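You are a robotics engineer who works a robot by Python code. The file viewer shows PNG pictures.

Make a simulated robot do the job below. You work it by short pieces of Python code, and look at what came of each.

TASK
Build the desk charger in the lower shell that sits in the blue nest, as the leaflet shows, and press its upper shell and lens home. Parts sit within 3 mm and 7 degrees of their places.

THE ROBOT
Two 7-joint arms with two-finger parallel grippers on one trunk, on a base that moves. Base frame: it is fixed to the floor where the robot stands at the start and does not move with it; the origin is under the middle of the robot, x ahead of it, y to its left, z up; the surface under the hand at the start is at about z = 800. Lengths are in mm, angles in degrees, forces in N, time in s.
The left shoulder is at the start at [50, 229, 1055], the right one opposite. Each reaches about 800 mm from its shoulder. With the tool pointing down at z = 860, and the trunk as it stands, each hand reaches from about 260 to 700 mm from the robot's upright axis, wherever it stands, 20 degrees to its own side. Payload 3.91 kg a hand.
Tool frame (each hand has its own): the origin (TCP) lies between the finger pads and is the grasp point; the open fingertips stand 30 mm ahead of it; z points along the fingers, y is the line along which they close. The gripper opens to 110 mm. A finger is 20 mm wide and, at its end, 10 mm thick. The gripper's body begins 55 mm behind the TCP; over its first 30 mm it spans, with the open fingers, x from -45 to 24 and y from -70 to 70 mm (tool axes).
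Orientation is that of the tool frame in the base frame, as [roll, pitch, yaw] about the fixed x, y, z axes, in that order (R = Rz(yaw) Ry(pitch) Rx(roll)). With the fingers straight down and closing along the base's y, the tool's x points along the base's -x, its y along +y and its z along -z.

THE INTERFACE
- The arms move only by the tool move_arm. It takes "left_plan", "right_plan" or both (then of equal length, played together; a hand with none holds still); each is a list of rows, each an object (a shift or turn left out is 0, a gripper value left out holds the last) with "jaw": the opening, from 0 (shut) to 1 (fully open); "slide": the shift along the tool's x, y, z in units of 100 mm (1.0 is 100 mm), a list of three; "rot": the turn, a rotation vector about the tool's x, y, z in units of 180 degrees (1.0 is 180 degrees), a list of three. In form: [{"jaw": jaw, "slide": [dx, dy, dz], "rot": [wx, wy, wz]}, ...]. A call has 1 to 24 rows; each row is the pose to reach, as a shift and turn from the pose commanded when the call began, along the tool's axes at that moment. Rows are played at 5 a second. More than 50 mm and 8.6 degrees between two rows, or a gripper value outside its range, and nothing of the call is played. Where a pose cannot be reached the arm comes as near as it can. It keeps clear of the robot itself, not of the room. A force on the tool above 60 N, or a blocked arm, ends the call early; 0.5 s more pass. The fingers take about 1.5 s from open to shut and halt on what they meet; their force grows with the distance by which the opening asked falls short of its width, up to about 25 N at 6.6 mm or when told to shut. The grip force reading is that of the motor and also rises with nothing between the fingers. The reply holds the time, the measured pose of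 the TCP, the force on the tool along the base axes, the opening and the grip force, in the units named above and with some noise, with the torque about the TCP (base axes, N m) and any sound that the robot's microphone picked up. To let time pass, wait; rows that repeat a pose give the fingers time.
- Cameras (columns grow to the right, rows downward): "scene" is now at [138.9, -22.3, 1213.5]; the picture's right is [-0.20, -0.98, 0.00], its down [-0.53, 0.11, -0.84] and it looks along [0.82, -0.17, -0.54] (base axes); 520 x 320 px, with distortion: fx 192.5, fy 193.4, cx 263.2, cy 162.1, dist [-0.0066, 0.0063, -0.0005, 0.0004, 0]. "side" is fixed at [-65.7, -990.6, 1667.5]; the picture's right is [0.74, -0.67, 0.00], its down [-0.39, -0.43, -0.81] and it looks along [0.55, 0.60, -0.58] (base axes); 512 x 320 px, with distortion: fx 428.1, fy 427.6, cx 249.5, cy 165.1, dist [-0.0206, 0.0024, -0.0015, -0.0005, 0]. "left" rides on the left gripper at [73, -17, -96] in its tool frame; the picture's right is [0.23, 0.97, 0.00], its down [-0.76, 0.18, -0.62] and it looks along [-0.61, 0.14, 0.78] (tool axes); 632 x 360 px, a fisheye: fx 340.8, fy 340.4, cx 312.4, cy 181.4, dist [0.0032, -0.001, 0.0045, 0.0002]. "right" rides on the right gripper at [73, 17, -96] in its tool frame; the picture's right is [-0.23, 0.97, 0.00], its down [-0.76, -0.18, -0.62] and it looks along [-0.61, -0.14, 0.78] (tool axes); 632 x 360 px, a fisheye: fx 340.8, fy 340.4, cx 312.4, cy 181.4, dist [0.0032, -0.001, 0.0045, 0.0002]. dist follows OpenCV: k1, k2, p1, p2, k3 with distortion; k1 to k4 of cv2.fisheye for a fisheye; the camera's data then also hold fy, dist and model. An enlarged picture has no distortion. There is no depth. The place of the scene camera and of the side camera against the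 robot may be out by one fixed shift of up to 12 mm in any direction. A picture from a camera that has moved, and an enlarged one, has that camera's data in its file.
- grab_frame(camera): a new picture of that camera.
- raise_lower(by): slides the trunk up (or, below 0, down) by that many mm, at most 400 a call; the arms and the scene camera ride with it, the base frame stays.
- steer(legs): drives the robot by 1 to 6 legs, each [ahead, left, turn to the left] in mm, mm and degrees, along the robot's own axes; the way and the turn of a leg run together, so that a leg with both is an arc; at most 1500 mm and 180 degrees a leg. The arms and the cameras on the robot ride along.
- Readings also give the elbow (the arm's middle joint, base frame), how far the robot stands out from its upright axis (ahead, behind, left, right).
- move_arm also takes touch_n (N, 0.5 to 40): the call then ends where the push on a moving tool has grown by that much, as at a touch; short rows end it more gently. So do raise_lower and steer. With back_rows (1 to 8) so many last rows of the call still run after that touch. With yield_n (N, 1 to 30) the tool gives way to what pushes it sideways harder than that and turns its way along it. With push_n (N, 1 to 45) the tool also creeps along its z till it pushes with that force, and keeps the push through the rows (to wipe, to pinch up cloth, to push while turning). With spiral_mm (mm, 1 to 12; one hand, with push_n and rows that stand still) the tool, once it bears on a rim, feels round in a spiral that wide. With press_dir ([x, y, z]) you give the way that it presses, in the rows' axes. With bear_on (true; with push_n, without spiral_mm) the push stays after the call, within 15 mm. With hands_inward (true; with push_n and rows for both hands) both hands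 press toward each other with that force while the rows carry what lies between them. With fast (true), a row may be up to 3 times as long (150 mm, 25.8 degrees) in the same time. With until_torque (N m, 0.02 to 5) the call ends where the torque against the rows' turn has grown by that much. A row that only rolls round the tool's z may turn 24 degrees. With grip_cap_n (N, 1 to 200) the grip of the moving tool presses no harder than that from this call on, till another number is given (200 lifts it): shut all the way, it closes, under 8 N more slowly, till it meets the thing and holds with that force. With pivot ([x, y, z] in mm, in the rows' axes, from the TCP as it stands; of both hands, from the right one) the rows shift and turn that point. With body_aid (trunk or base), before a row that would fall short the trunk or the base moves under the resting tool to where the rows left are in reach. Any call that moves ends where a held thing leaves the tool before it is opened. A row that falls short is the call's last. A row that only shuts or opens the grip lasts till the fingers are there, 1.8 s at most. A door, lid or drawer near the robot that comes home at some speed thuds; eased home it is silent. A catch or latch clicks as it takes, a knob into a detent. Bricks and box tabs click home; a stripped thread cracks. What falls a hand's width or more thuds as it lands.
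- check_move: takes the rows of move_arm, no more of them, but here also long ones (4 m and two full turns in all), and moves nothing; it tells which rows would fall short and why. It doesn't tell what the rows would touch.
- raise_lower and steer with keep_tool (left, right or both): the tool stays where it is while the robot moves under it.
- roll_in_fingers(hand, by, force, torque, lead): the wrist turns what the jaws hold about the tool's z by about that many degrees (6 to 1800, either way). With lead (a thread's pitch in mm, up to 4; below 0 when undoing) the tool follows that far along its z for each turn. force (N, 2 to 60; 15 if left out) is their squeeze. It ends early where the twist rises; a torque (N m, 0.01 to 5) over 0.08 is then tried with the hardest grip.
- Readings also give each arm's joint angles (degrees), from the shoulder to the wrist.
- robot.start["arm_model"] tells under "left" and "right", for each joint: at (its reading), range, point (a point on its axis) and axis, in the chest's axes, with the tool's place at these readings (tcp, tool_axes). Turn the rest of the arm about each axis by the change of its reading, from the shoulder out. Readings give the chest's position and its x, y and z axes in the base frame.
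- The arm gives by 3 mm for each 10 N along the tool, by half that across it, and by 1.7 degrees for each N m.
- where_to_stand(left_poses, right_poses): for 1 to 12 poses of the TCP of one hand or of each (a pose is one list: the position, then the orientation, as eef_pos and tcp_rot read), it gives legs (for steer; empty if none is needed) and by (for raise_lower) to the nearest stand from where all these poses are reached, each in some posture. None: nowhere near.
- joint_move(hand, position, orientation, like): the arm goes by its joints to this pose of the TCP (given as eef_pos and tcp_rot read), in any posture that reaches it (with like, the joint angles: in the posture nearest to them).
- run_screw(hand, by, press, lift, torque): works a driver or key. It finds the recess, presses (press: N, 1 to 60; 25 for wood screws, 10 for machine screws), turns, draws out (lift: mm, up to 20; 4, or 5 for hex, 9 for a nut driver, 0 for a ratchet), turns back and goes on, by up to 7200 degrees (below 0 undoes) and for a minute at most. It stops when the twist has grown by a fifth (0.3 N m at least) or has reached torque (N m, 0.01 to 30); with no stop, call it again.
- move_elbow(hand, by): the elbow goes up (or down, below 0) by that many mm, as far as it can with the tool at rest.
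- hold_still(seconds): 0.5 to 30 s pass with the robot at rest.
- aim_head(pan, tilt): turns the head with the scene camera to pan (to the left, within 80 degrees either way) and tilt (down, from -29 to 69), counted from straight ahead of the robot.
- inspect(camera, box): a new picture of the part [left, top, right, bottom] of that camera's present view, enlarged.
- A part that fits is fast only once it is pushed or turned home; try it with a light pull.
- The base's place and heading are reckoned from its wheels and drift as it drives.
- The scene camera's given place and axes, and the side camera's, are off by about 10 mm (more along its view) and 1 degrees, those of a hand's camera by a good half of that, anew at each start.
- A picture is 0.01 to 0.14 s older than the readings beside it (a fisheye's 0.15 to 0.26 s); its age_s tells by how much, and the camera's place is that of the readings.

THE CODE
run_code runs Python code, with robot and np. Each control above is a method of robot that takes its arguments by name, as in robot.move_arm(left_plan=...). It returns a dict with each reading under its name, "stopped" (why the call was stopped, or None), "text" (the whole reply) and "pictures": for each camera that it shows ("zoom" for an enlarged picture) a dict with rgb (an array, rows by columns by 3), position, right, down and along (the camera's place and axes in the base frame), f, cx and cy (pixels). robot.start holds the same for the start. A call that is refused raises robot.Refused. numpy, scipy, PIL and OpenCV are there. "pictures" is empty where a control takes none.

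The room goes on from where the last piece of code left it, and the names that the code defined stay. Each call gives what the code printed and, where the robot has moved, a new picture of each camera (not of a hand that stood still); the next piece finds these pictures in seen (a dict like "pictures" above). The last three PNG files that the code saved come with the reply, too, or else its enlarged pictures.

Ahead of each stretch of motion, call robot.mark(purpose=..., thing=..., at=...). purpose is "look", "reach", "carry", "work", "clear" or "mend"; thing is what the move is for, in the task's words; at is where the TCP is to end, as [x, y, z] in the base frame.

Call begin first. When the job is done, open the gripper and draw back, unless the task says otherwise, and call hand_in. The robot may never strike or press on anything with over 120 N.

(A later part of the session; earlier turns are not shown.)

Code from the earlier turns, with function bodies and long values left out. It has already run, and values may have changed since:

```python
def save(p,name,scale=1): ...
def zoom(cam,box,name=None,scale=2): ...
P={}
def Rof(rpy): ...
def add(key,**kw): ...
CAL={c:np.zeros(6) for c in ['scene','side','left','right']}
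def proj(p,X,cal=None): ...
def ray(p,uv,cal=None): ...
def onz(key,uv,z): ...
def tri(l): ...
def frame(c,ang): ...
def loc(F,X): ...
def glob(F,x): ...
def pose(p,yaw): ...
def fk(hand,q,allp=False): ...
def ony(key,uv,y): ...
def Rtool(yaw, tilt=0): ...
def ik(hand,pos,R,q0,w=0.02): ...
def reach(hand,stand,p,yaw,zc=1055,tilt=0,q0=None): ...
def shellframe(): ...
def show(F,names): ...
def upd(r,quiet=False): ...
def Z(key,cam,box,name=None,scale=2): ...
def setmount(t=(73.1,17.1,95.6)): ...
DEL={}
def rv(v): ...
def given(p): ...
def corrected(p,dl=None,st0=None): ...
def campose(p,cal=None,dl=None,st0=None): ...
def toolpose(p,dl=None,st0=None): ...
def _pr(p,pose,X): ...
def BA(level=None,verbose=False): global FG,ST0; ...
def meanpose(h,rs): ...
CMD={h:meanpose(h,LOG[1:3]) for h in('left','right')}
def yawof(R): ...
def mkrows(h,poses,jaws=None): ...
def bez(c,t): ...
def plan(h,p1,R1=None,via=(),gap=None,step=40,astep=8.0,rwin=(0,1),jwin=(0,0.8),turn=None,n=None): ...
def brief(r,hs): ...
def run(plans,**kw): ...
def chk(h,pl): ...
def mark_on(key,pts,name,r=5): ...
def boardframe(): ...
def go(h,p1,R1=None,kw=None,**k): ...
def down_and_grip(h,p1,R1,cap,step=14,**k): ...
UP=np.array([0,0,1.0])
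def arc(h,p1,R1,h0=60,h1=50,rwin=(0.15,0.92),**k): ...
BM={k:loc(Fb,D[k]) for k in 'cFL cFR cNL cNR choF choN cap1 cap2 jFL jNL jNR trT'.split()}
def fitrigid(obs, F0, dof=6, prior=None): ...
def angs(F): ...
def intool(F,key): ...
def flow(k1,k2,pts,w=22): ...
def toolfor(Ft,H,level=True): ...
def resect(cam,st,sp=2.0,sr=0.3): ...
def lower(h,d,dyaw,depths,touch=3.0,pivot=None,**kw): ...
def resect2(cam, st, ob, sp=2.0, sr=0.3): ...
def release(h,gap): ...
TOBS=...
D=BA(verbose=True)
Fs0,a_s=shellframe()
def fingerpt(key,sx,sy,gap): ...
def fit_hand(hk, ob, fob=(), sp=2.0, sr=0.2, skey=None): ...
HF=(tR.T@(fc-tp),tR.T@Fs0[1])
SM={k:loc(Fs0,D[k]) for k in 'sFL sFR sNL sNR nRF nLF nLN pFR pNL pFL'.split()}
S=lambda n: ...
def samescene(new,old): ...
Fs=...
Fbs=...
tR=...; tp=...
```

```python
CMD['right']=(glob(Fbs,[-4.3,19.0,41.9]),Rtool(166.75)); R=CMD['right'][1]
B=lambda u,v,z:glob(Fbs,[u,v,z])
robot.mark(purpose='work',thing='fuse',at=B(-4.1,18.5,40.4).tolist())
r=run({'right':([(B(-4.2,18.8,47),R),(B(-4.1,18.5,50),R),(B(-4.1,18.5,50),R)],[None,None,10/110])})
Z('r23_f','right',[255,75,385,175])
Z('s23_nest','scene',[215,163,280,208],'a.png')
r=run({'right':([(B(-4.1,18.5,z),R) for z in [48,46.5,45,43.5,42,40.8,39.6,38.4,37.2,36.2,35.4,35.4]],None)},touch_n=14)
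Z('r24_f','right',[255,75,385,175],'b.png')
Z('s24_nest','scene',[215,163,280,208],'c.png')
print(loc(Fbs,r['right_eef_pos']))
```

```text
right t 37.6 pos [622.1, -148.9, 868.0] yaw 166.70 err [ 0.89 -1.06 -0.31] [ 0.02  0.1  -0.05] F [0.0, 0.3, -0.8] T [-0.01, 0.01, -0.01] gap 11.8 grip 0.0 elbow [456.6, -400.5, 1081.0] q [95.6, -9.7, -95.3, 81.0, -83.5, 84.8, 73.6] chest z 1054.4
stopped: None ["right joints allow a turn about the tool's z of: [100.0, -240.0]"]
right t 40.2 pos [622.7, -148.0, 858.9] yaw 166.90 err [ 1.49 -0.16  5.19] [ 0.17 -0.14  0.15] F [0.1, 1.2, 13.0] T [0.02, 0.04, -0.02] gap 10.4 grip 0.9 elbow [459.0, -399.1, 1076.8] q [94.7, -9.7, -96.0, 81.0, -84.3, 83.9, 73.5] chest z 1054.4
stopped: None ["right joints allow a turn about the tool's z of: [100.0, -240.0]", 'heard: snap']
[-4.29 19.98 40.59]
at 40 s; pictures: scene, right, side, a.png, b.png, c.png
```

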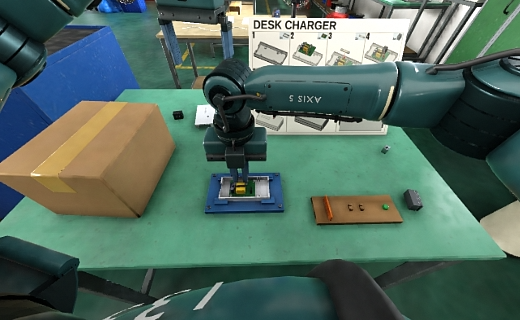

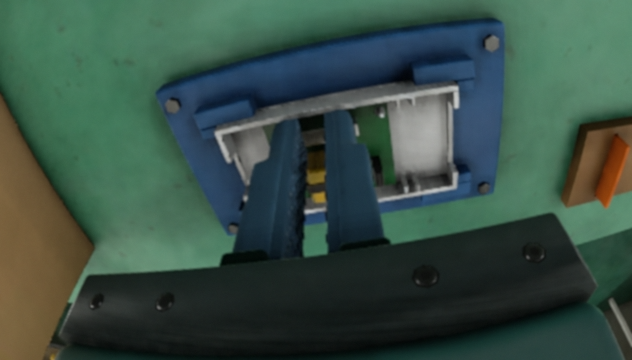

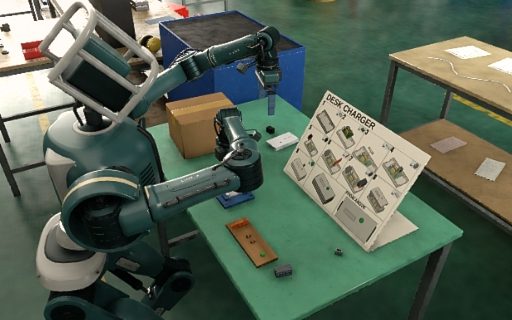

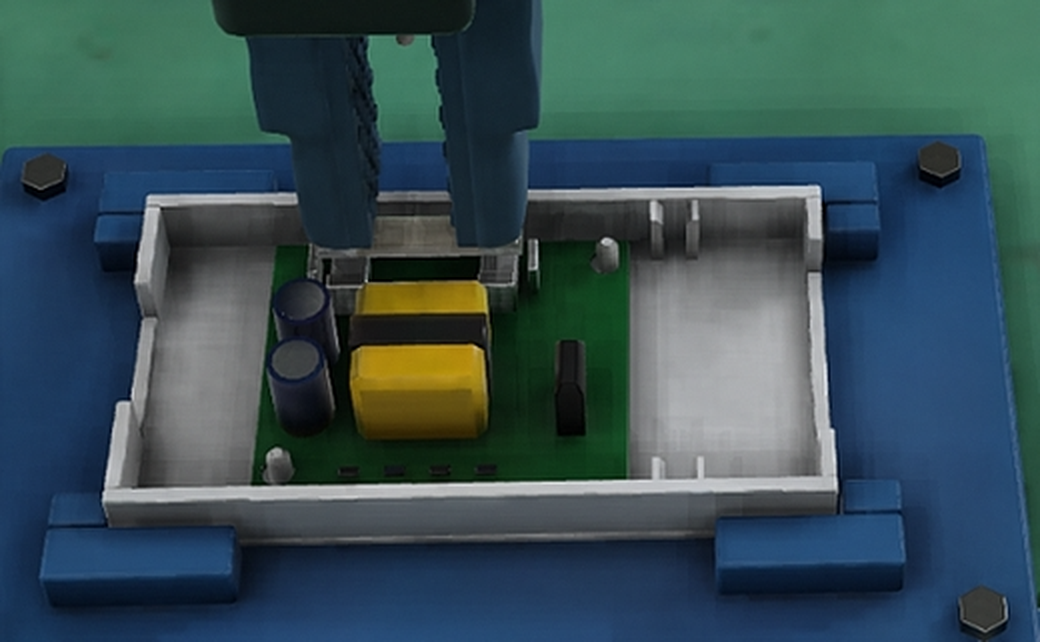

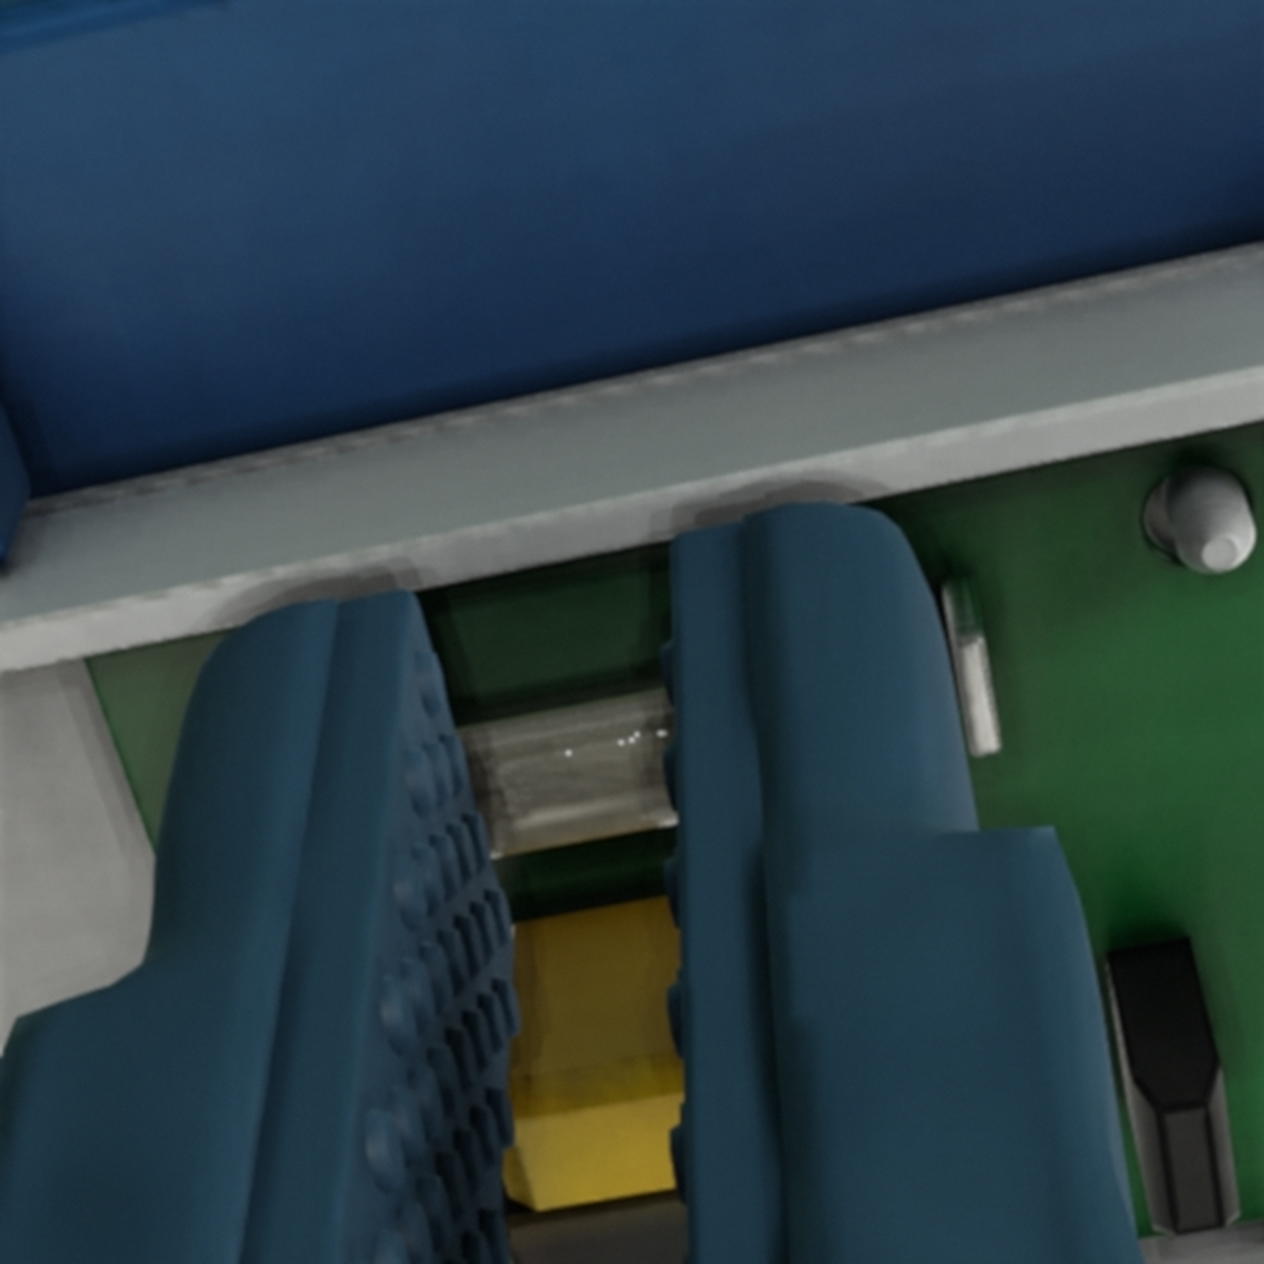

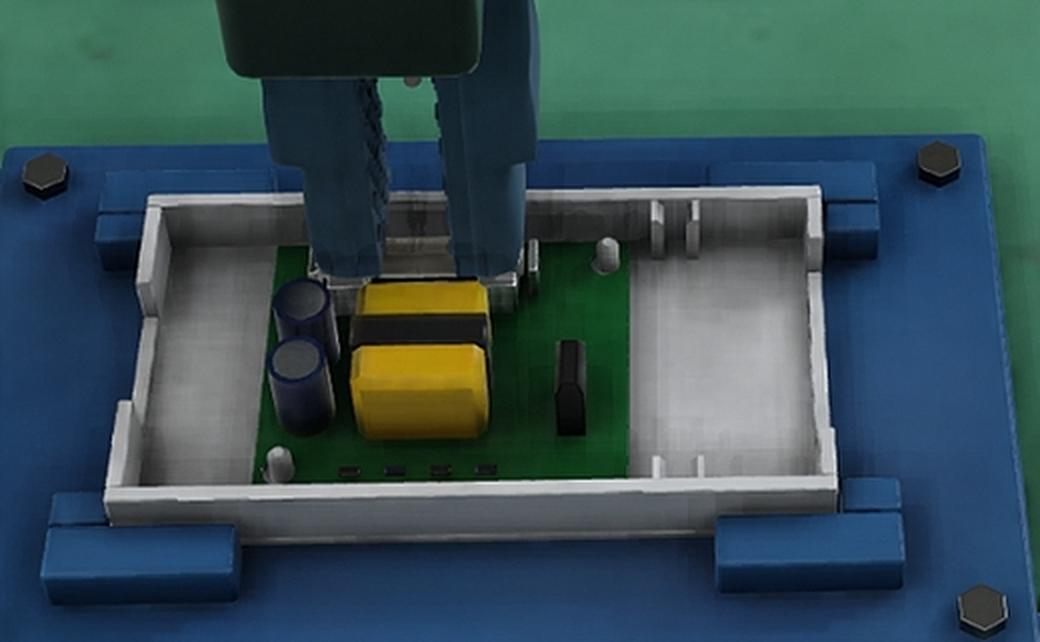

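```python
import time
def settle(): time.sleep(0.7)
c=np.mean([D[k] for k in 'hN hL hF hR'.split()],0); v=D['hF']+D['hR']-D['hL']-D['hN']; ah=np.degrees(np.arctan2(v[1],v[0])); Fh=frame(c,ah); print('hs',c,ah,[loc(Fh,D[k]) for k in 'hN hL hF hR'.split()])
# heat-sink x (its long axis) will point along the shell's v; the fingers sit 2 mm toward +u of it
Rh=Rtool(ah-90); gh=c+Rh@[-2.0,0,0]+UP*(30-7.6); print(gh)
pl=arc('right',gh+UP*15,Rh,h0=100,h1=70,gap=31,jwin=(0.25,0.8),step=46,rwin=(0.2,0.9)); print(len(pl[0]))
for p,R in pl[0]: print(loc(Fs,p)-[0,0,30],end=' ')
chk('right',pl)
robot.mark(purpose='reach',thing='heat sink',at=gh.tolist())
r=run({'right':pl}); settle()
Z('r25_hs','right',[255,70,385,175],'a.png')
Z('s25_hs','scene',[368,130,404,160],'b.png')
Z('s25_nest','scene',[215,163,280,208],'c.png')
Z('d25_hs','side',[320,228,360,261])
```

```text
hs [ 641.39 -565.42  814.66] -60.93097729510185 [array([-9.49, -6.46, -0.05]), array([-9.51,  6.46,  0.01]), array([9.52, 6.51, 0.02]), array([ 9.48, -6.51,  0.02])]
[ 639.65 -566.39  837.06]
13
[-3.78 19.66 17.42] [16.44 25.32 35.54] [47.01 33.88 48.21] [83.85 44.2  56.27] [124.64  55.63  60.61] [167.66  67.68  61.79] [211.33  79.91  60.17] [254.17  91.91  55.97] [294.68 103.25  49.35] [331.34 113.52  40.36] [362.36 122.21  28.83] [385.17 128.6   14.14] [393.98 131.06  -3.37] every row is in reach
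right t 43.4 pos [640.8, -566.6, 850.2] yaw -151.00 err [ 1.15 -0.21 -1.86] [-0.09 -0.05 -0.07] F [0.1, 0.9, -0.4] T [0.0, 0.03, 0.01] gap 31.1 grip 0.1 elbow [337.7, -565.5, 1053.8] q [90.4, 28.8, -93.9, 62.1, -88.0, 86.9, -25.5] chest z 1054.5
stopped: None ["right joints allow a turn about the tool's z of: [200.0, -140.0]"]
at 43 s; pictures: scene, right, side, a.png, b.png, c.png
```

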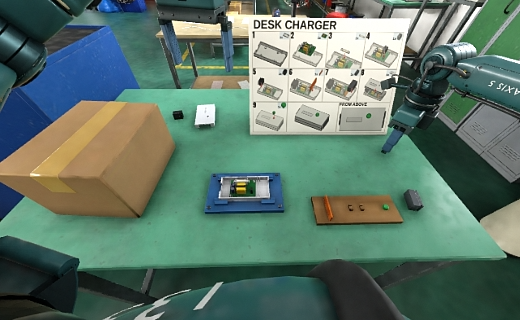

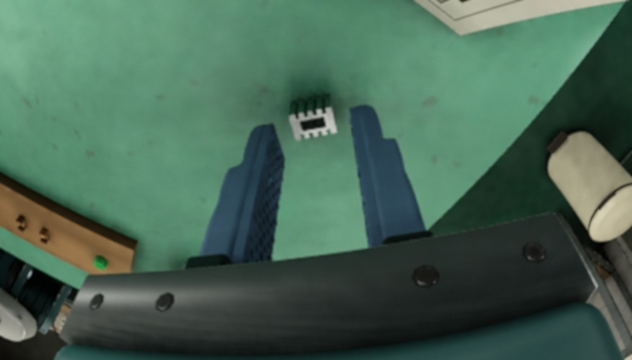

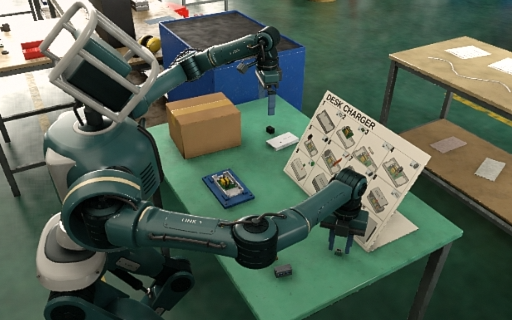

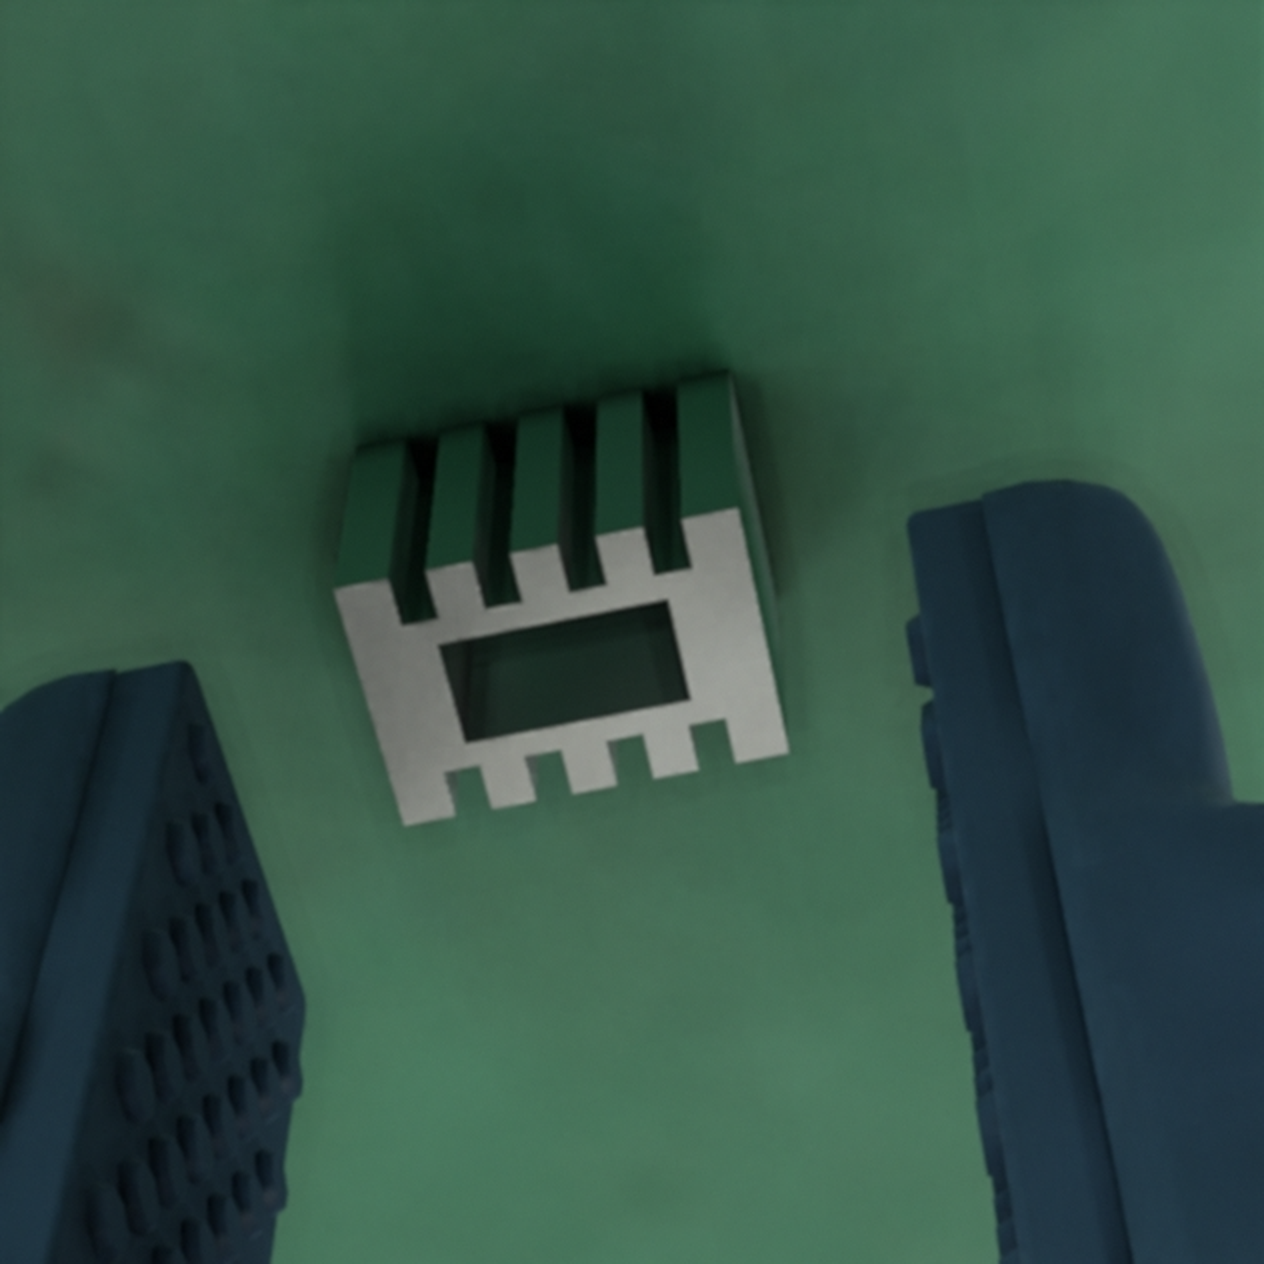

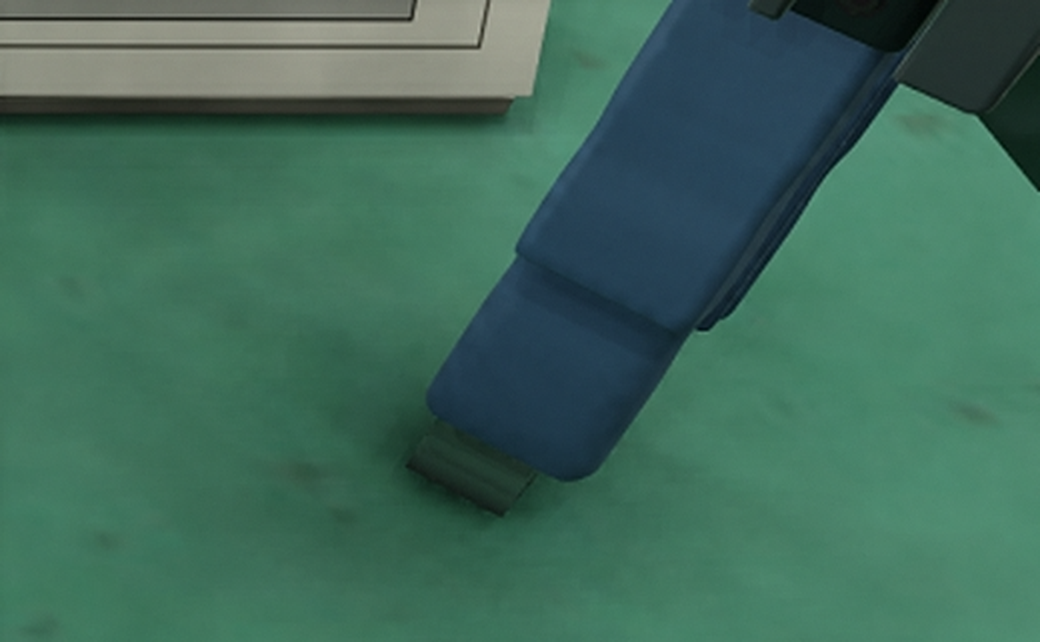

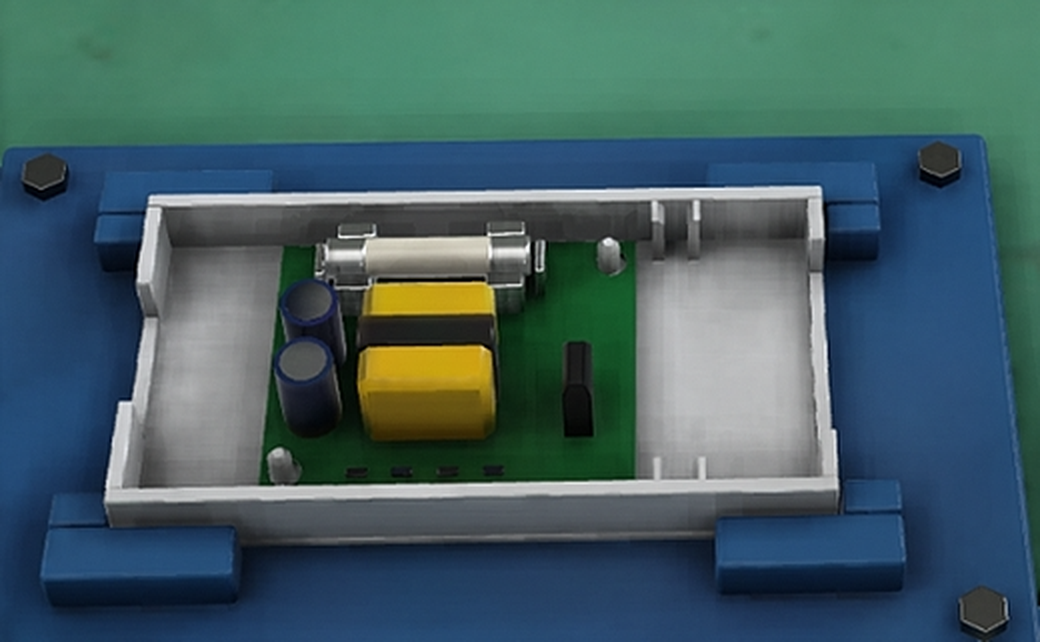

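```python
Z('r25_tray','right',[0,165,150,280],'a.png')
save(P['d25_hs'],'b.png',2)
HM={k:loc(Fh,D[k]) for k in 'hN hL hF hR'.split()}
tp,tR=fit_hand('r25_hs',[('r25_hs',D['hL'],(334,591)),('r25_hs',D['hF'],(738,508)),('r25_hs',D['hR'],(790,752)),('r25_hs',D['hN'],(404,827))],sp=1.0,sr=0.1)
print('tool in hs',loc(Fh,tp),yawof(tR),'cmd',loc(Fh,CMD['right'][0]))
for uv in [(439,645),(668,600),(690,699),(466,743)]: print('hole',loc(Fh,onz('r25_hs',uv,Fh[0][2])))
for uv in [(357,447),(730,371)]: print('bottom',[loc(Fh,onz('r25_hs',uv,Fh[0][2]-z)) for z in (15,16,17)])
```

```text
hand ('right', 25) [-0.1  -0.26  0.11 -0.   -0.    0.01] res [-0.5  0.3 -0.  -0.4 -0.1  0.6  0.7 -0.5]
tool in hs [ 0.51 -2.92 34.41] -151.05561564807272 cmd [-0.  -2.  37.4]
hole [-5.42  2.72  0.  ]
hole [5.48 2.65 0.  ]
hole [ 5.42 -2.62  0.  ]
hole [-5.47 -2.61  0.  ]
bottom [array([ -9.35,   6.67, -15.  ]), array([ -9.54,   6.24, -16.  ]), array([ -9.73,   5.81, -17.  ])]
bottom [array([  9.54,   6.49, -15.  ]), array([  9.48,   6.06, -16.  ]), array([  9.42,   5.63, -17.  ])]
at 43 s; pictures: a.png, b.png
```

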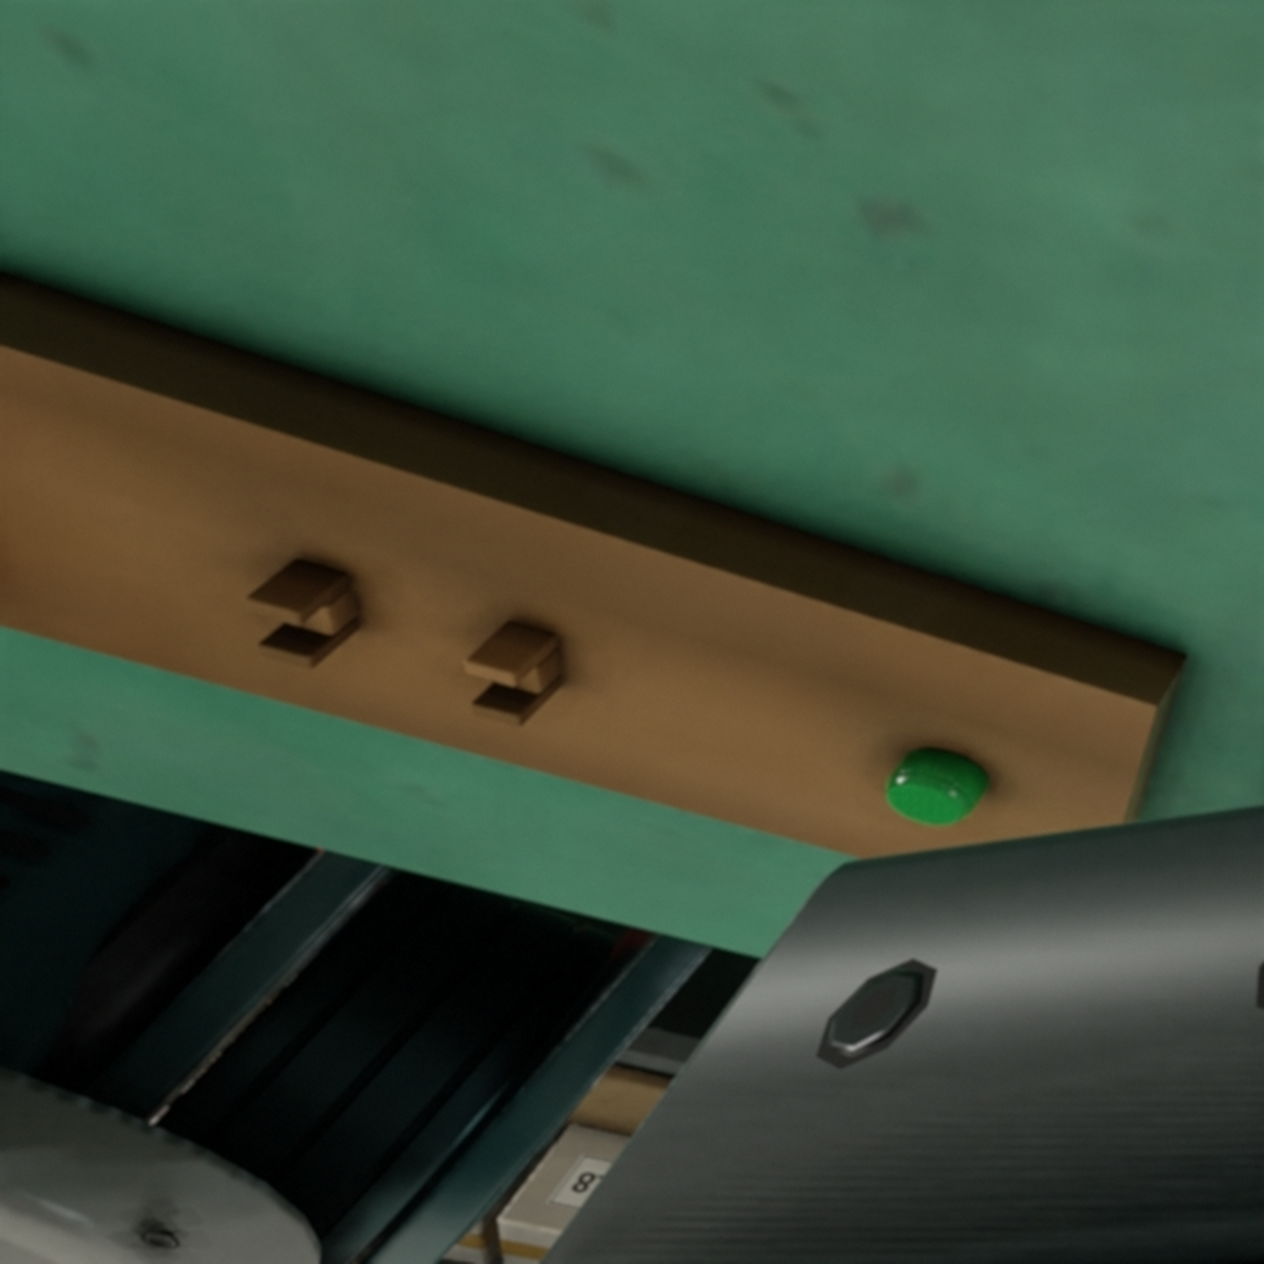

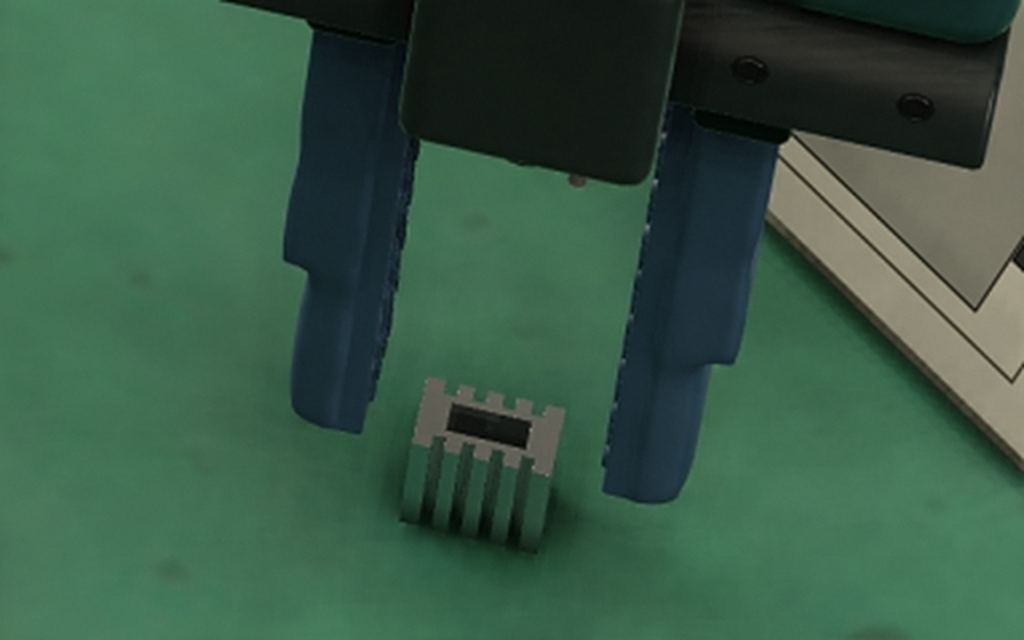

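```python
add('r25_hs',hL=(334,591),hF=(738,508),hR=(790,752),hN=(404,827))
add('r25_tray',tFR=(1156,707))
add('d25_hs',hL=(426,378),hF=(566,409),hR=(551,474),hN=(413,443))
TOBS+=[('d25_hs','r25_hs',-1,-1,15.55,(362,433)),('d25_hs','r25_hs',-1,1,15.55,(604,494)),('r25_hs','r25_hs',1,-1,15.55,(187,659)),('r25_hs','r25_hs',-1,-1,15.55,(307,999)),('r25_hs','r25_hs',1,1,15.55,(907,514))]
keep={k:v.copy() for k,v in DEL.items()}; Dold=dict(D); calold={k:v.copy() for k,v in CAL.items()}
D=BA(verbose=True)
Fs0n,a_s=shellframe(); print('shell frame change',Fs0n[0]-Fs0[0],a_s)
c=np.mean([D[k] for k in 'hN hL hF hR'.split()],0); v=D['hF']+D['hR']-D['hL']-D['hN']; ah=np.degrees(np.arctan2(v[1],v[0])); Fh=frame(c,ah); print('hs',c,ah)
tp,tR=toolpose(P['r25_hs']); print('tool in hs',loc(Fh,tp),yawof(tR),'cmd',loc(Fh,CMD['right'][0]),tp-CMD['right'][0])
```

```text
rms 0.72 it 5
bad [('s12_fuse', 'kNR', [3.0, -0.6])]
{'scene': array([-1.15,  1.  ,  3.9 ,  0.08,  0.44, -0.56]), 'side': array([ 3.21, 10.77,  7.6 ,  0.29, -0.21,  0.02]), 'left': array([-3.71, -3.95,  1.51, -0.38,  0.8 , -0.21]), 'right': array([ 0.52,  1.26, -0.84,  0.26, -0.73, -0.64])} 
sd [[0.58 0.55 0.59 0.06 0.07 0.06]
 [1.26 0.98 1.31 0.04 0.06 0.05]
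 [0.53 0.46 0.35 0.16 0.18 0.08]
 [0.17 0.24 0.28 0.06 0.06 0.05]] 
ST0 [-4.55 -0.38  0.25] FG [ 9.66  0.88 29.99] 
TOBS [ 0.33  0.3  -0.39 -0.   -0.15 -0.18  0.29  0.3  -1.69  0.04 -0.96  0.73 -1.63  0.08 -0.23  0.29 -0.28 -0.03 -0.18  0.18  0.48 -0.65  0.56 -0.52  0.44  1.03
 -0.46  0.43  0.33 -1.67  0.52 -0.74  2.34 -1.69 -1.66 -0.69 -0.97 -0.51 -0.07  0.7   0.04 -0.74 -0.18  0.38 -0.46 -0.45 -1.    0.69 -0.35  0.93 -0.06  1.5
  0.18 -0.13  0.06 -0.11 -0.65  0.82  0.05 -0.26]
{('left', 2): [0.29, 0.16, -0.11, 0.03, -0.04, -0.01], ('right', 0): [-0.26, -0.11, 0.3, 0.1, -0.06, 0.05], ('right', 2): [-0.29, 0.02, 0.01, 0.01, 0.06, 0.04], ('scene', 0): [0.21, 0.11, -0.14, -0.0, 0.0, 0.02], ('scene', 2): [0.02, 0.04, -0.08, -0.02, -0.0, 0.0], ('right', 3): [-1.73, 0.48, 0.64, 0.06, 0.06, -0.1], ('scene', 3): [-0.03, 0.01, 0.11, 0.0, -0.01, -0.01], ('right', 5): [0.26, 1.95, -0.56, -0.25, 0.03, -0.6], ('scene', 5): [-0.05, -0.29, -0.16, -0.01, 0.01, -0.02], ('right', 6): [1.05, 0.02, -0.38, 0.01, -0.06, -0.05], ('scene', 6): [-0.02, 0.07, 0.02, 0.01, 0.01, 0.01], ('right', 9): [-0.58, -0.61, 0.04, -0.0, -0.01, 0.01], ('scene', 9): [0.01, 0.03, 0.09, 0.0, -0.01, -0.02], ('scene', 10): [-0.06, 0.03, 0.06, 0.0, 0.0, -0.01], ('right', 10): [-0.83, -1.41, 1.89, -0.14, -0.33, 0.09], ('right', 12): [0.41, -0.68, -0.2, 0.06, -0.09, 0.13], ('scene', 12): [-0.03, -0.01, 0.13, -0.0, 0.0, 0.01], ('scene', 13): [0.11, 0.03, 0.01, 0.0, -0.0, 0.0], ('right', 13): [-0.88, -0.03, 1.17, 0.01, 0.01, 0.05], ('scene', 14): [0.11, 0.03, 0.01, 0.0, -0.0, 0.0], ('right', 14): [0.71, -1.47, 0.81, -0.03, -0.01, 0.0], ('scene', 16): [-0.27, 0.01, 0.11, 0.0, 0.0, -0.01], ('right', 16): [-1.34, -0.24, 1.09, -0.04, 0.02, 0.12], ('scene', 17): [-0.17, 0.01, 0.11, 0.0, 0.0, -0.01], ('right', 17): [-0.68, -0.47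, 0.83, -0.01, 0.0, 0.12], ('scene', 21): [-0.17, 0.01, 0.11, 0.0, 0.0, -0.01], ('right', 21): [0.21, -1.13, 0.11, -0.12, -0.07, 0.07], ('scene', 22): [-0.17, 0.01, 0.11, 0.0, 0.0, -0.01], ('right', 22): [-0.01, -1.19, 0.56, 0.02, -0.0, 0.04], ('right', 25): [0.11, -0.19, 0.3, -0.01, 0.0, 0.1]}
shell frame change [-0.02 -0.02 -0.15] -103.12140810157818
hs [ 641.34 -565.41  814.36] -60.834087152082084
tool in hs [ 0.58 -2.66 34.89] -150.96244267740767 cmd [ 0.03 -1.96 37.7 ] [-0.34 -0.82 -2.81]
at 43 s; pictures: none, as the robot has not moved
```

```python
def rebase(h,tp,tR): CMD[h]=(np.array(tp,float),Rtool(yawof(tR)))
rebase('right',tp,tR)
r=down_and_grip('right',glob(Fh,[0,-2,23.0]),Rtool(ah-90),8,step=6); settle()
Z('r26_hs','right',[255,70,385,175],'a.png')
Z('d26_hs','side',[320,228,360,261],'b.png')
```

```text
right t 45.3 pos [640.5, -566.1, 838.8] yaw -150.70 err [0.91 0.28 1.44] [-0.09 -0.05  0.13] F [-0.8, 0.7, -0.1] T [0.02, -0.01, -0.04] gap 18.8 grip 6.7 elbow [342.7, -561.9, 1049.7] q [89.4, 28.3, -94.1, 61.6, -88.4, 85.9, -25.8] chest z 1054.5
stopped: None ["right joints allow a turn about the tool's z of: [200.0, -140.0]"]
at 45 s; pictures: scene, right, side, a.png, b.png
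```

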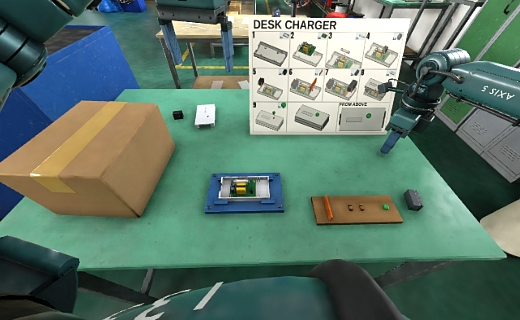

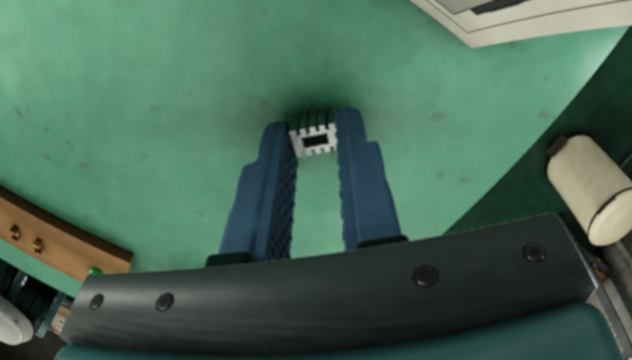

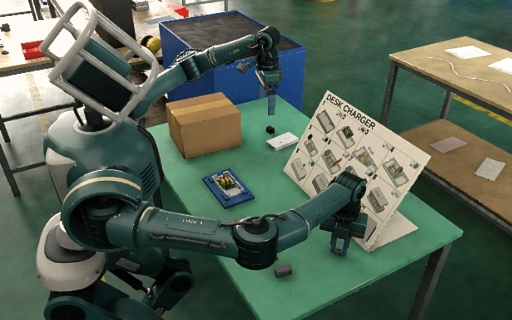

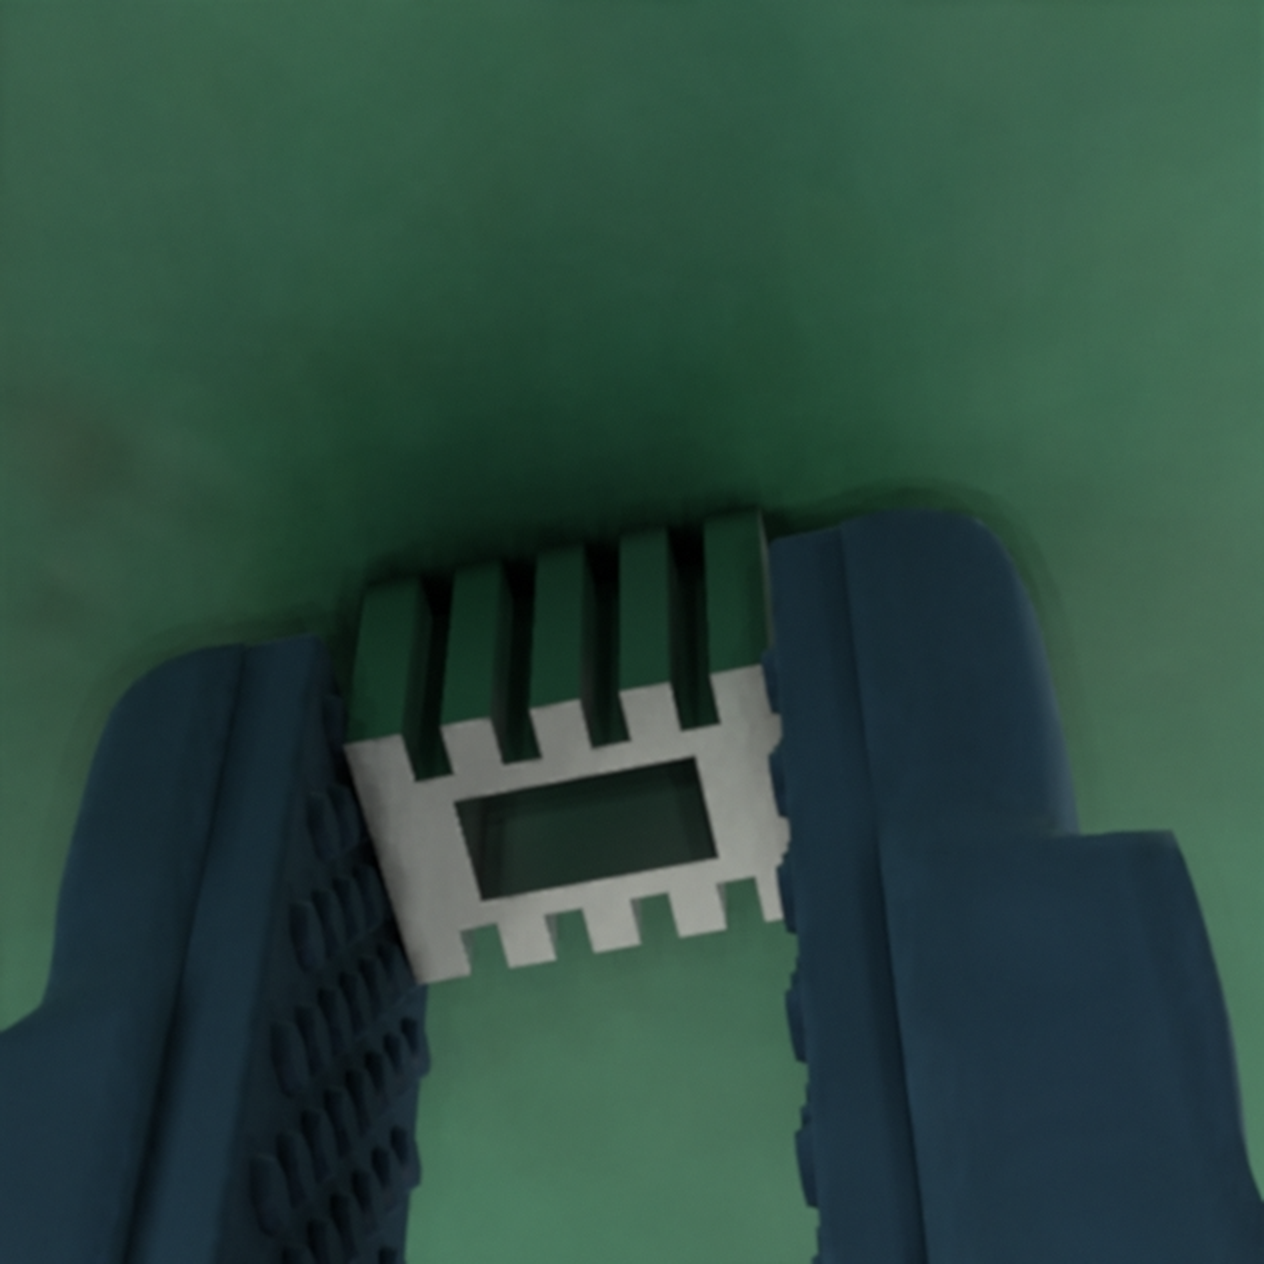

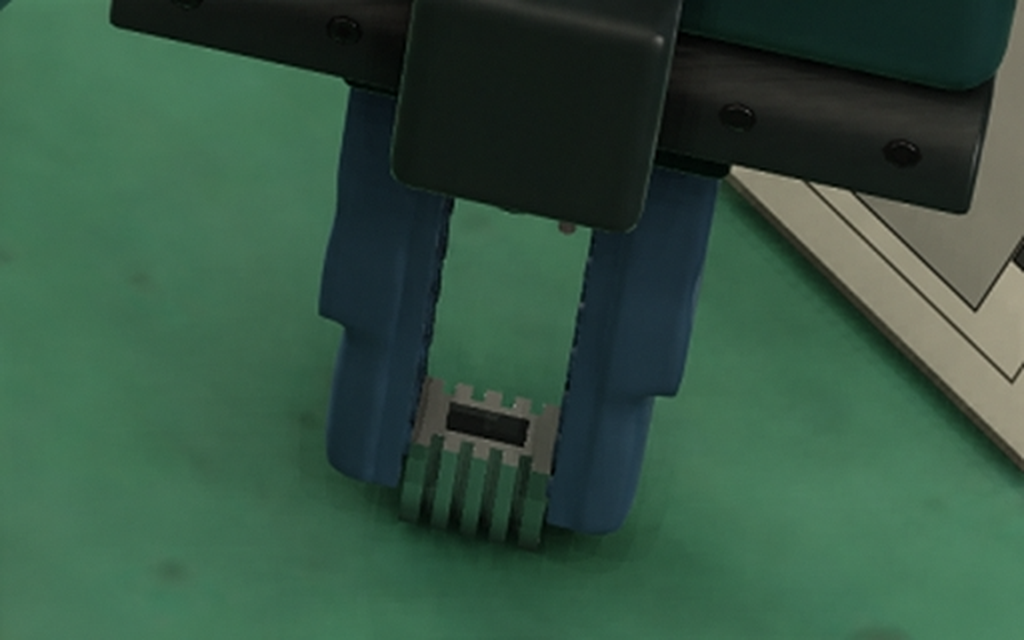

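```python
HM={'hL':np.array([-9.5,6.48,0]),'hN':np.array([-9.5,-6.48,0]),'o1':np.array([-5.45,2.67,0]),'o2':np.array([5.45,2.67,0]),'o3':np.array([5.45,-2.62,0]),'o4':np.array([-5.45,-2.62,0])}
Fh2=(glob(Fh,[-0.3,0,0]),Fh[1])
tp,tR=fit_hand('r26_hs',[('r26_hs',glob(Fh2,HM[n]),uv) for n,uv in dict(hL=(344,746),hN=(420,984),o1=(454,802),o2=(696,756),o3=(717,857),o4=(482,900)).items()],[('d26_hs',-1,-1,18.8,(400,487)),('d26_hs',-1,1,18.8,(548,523))],sp=2,sr=0.15)
HH=(tR.T@(Fh2[0]-tp),tR.T@Fh2[1]); print('hs in tool',HH[0],'tool',loc(Fh,tp),yawof(tR))
samescene('s25_nest','s16_nest')
Fs=fitrigid([('s25_nest',SM['sFL'],(148,195.5)),('s25_nest',SM['sFR'],(821,185)),('s25_nest',SM['sNL'],(105,503)),('s25_nest',SM['sNR'],(839,491))],Fs,3); print('shell',loc(Fs0,Fs[0]),angs(Fs))
print(flow('s21_nest','s25_nest',[(302,299),(296,360),(568,345),(570,430),(486,470),(348,471)],w=15))
Fbs=(glob(Fbs,[1.35,-0.2,0]),Fbs[1])
robot.mark(purpose='carry',thing='heat sink',at=B(22.4,-9,38.3).tolist())
p,R=CMD['right']
r=run({'right':([(p+UP*2.5,R),(p+UP*5,R),(p+UP*5,R),(p+UP*5,R)],None)}); settle()
Z('r27_hs','right',[255,70,385,175])
print(flow('r26_hs','r27_hs',[(454,802),(696,756),(717,857),(482,900),(415,780),(683,730)],w=21))
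```

```text
hand ('right', 26) [ 0.63  0.55 -0.59 -0.   -0.01  0.02] res [ 0.2  0.1 -0.9  0.1  0.2  0.1 -0.8  0.1  0.2 -0.3  0.4  0.  -1.8 -0.3 -0.8 -0.5]
hs in tool [ 0.23  0.02 24.48] tool [-0.35 -0.22 24.48] -150.75348882411146
fit res [-0.3  0.1  0.9  0.7 -1.4 -0.   1.  -0.9]
shell [-0.25  0.01  0.  ] [   0.      0.   -103.16]
[[-340.2     5.38]
 [  12.48   -3.18]
 [   7.88    1.85]
 [   7.64    0.66]
 [   4.      0.25]
 [   7.1     0.  ]]
right t 46.2 pos [641.1, -566.1, 844.5] yaw -150.70 err [1.51 0.28 2.14] [-0.09 -0.05  0.13] F [1.2, 0.3, -0.2] T [-0.01, 0.02, 0.01] gap 18.8 grip 7.1 elbow [339.3, -562.8, 1053.2] q [89.8, 28.4, -93.9, 61.7, -88.3, 86.3, -25.8] chest z 1054.5
stopped: None ["right joints allow a turn about the tool's z of: [200.0, -140.0]"]
[[-0.03  0.53]
 [-0.5   0.34]
 [-0.75 -0.24]
 [-0.57 -0.39]
 [-0.3  -0.08]
 [-0.16 -0.34]]
at 46 s; pictures: scene, right, side, 189_zoom.png
```

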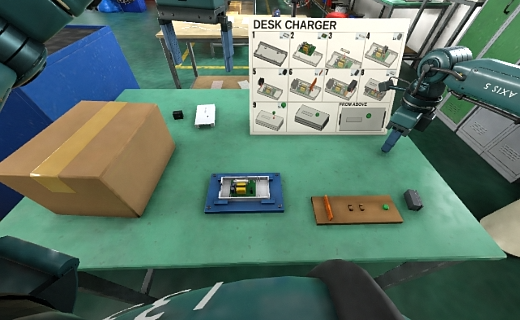

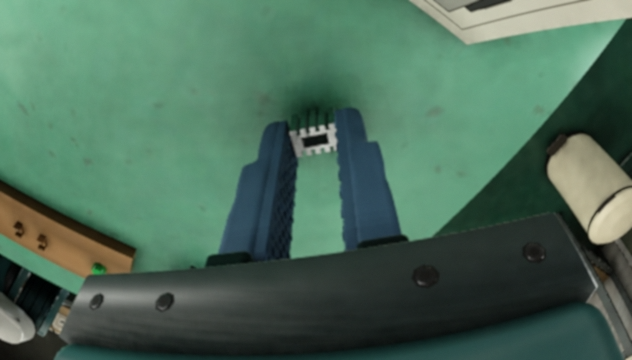

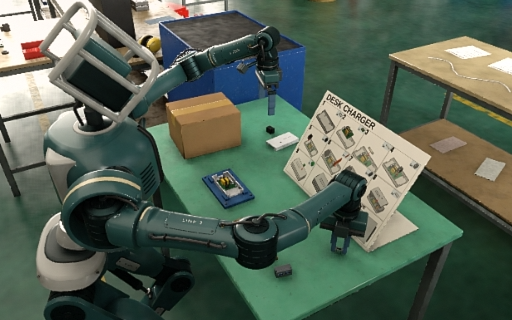

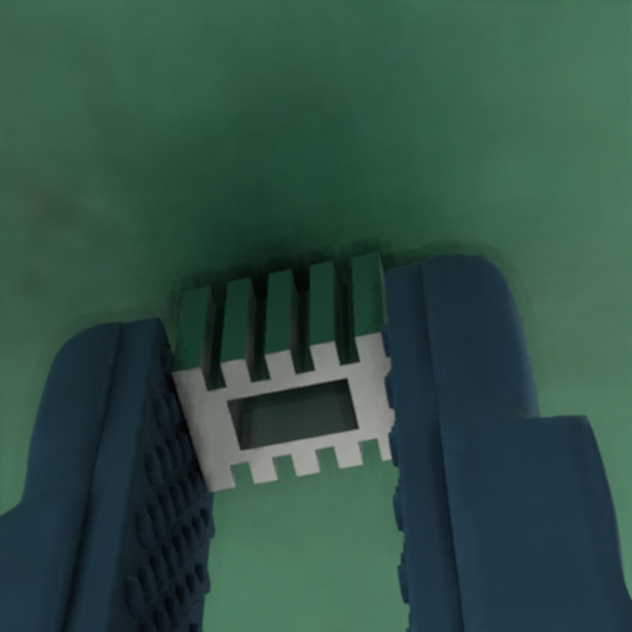

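```python
CMD['right']=(CMD['right'][0]+[1.3,0.9,1.6],Rtool(-150.75))
def hold(pl,n=2):
    ps,js=pl; return ps+[ps[-1]]*n,(None if js is None else js+[None]*n)
Ft=(B(20.3,-9.0,15.3),rv([0,0,90])@Fbs[1])
seat,Rs=toolfor(Ft,HH); print(loc(Fbs,seat),yawof(Rs))
pl=hold(arc('right',seat+UP*16.5,Rs,h0=60,h1=50,step=36)); print(len(pl[0]))
for p,R in pl[0]: print(loc(Fs,p)-[0,0,39.8],end=' ')
r=run({'right':pl})
Z('r28_hs','right',[255,70,385,175],'a.png')
Z('s28_nest','scene',[215,163,280,208],'b.png')
Z('r28_all','right',[200,0,440,200],'c.png')
```

```text
[20.53 -9.02 39.78] -103.44759326035243
18
[386.47 130.19  -8.54] [371.33 124.47   2.07] [350.82 116.72  10.61] [326.48 107.53  17.72] [299.22  97.24  23.64] [269.83  86.14  28.48] [239.01  74.5   32.29] [207.45  62.58  35.07] [175.82  50.63  36.81] [144.8   38.92  37.48] [115.06  27.69  37.03] [87.3  17.2  35.38] [62.21  7.73 32.37] [40.63 -0.43 27.72] [23.77 -6.79 20.63] [16.03 -9.72  9.37] [16.03 -9.72  9.37] [16.03 -9.72  9.37] right t 49.9 pos [588.1, -165.4, 874.7] yaw -103.50 err [-0.08  1.21  0.11] [ 0.1  -0.02 -0.05] F [0.1, 0.7, -0.2] T [0.0, -0.01, 0.01] gap 18.8 grip 6.7 elbow [446.5, -429.1, 1072.9] q [93.4, -3.3, -91.8, 92.1, -86.6, 87.9, -10.9] chest z 1057.6
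stopped: None ["right joints allow a turn about the tool's z of: [180.0, -160.0]"]
at 50 s; pictures: scene, right, side, a.png, b.png, c.png
```

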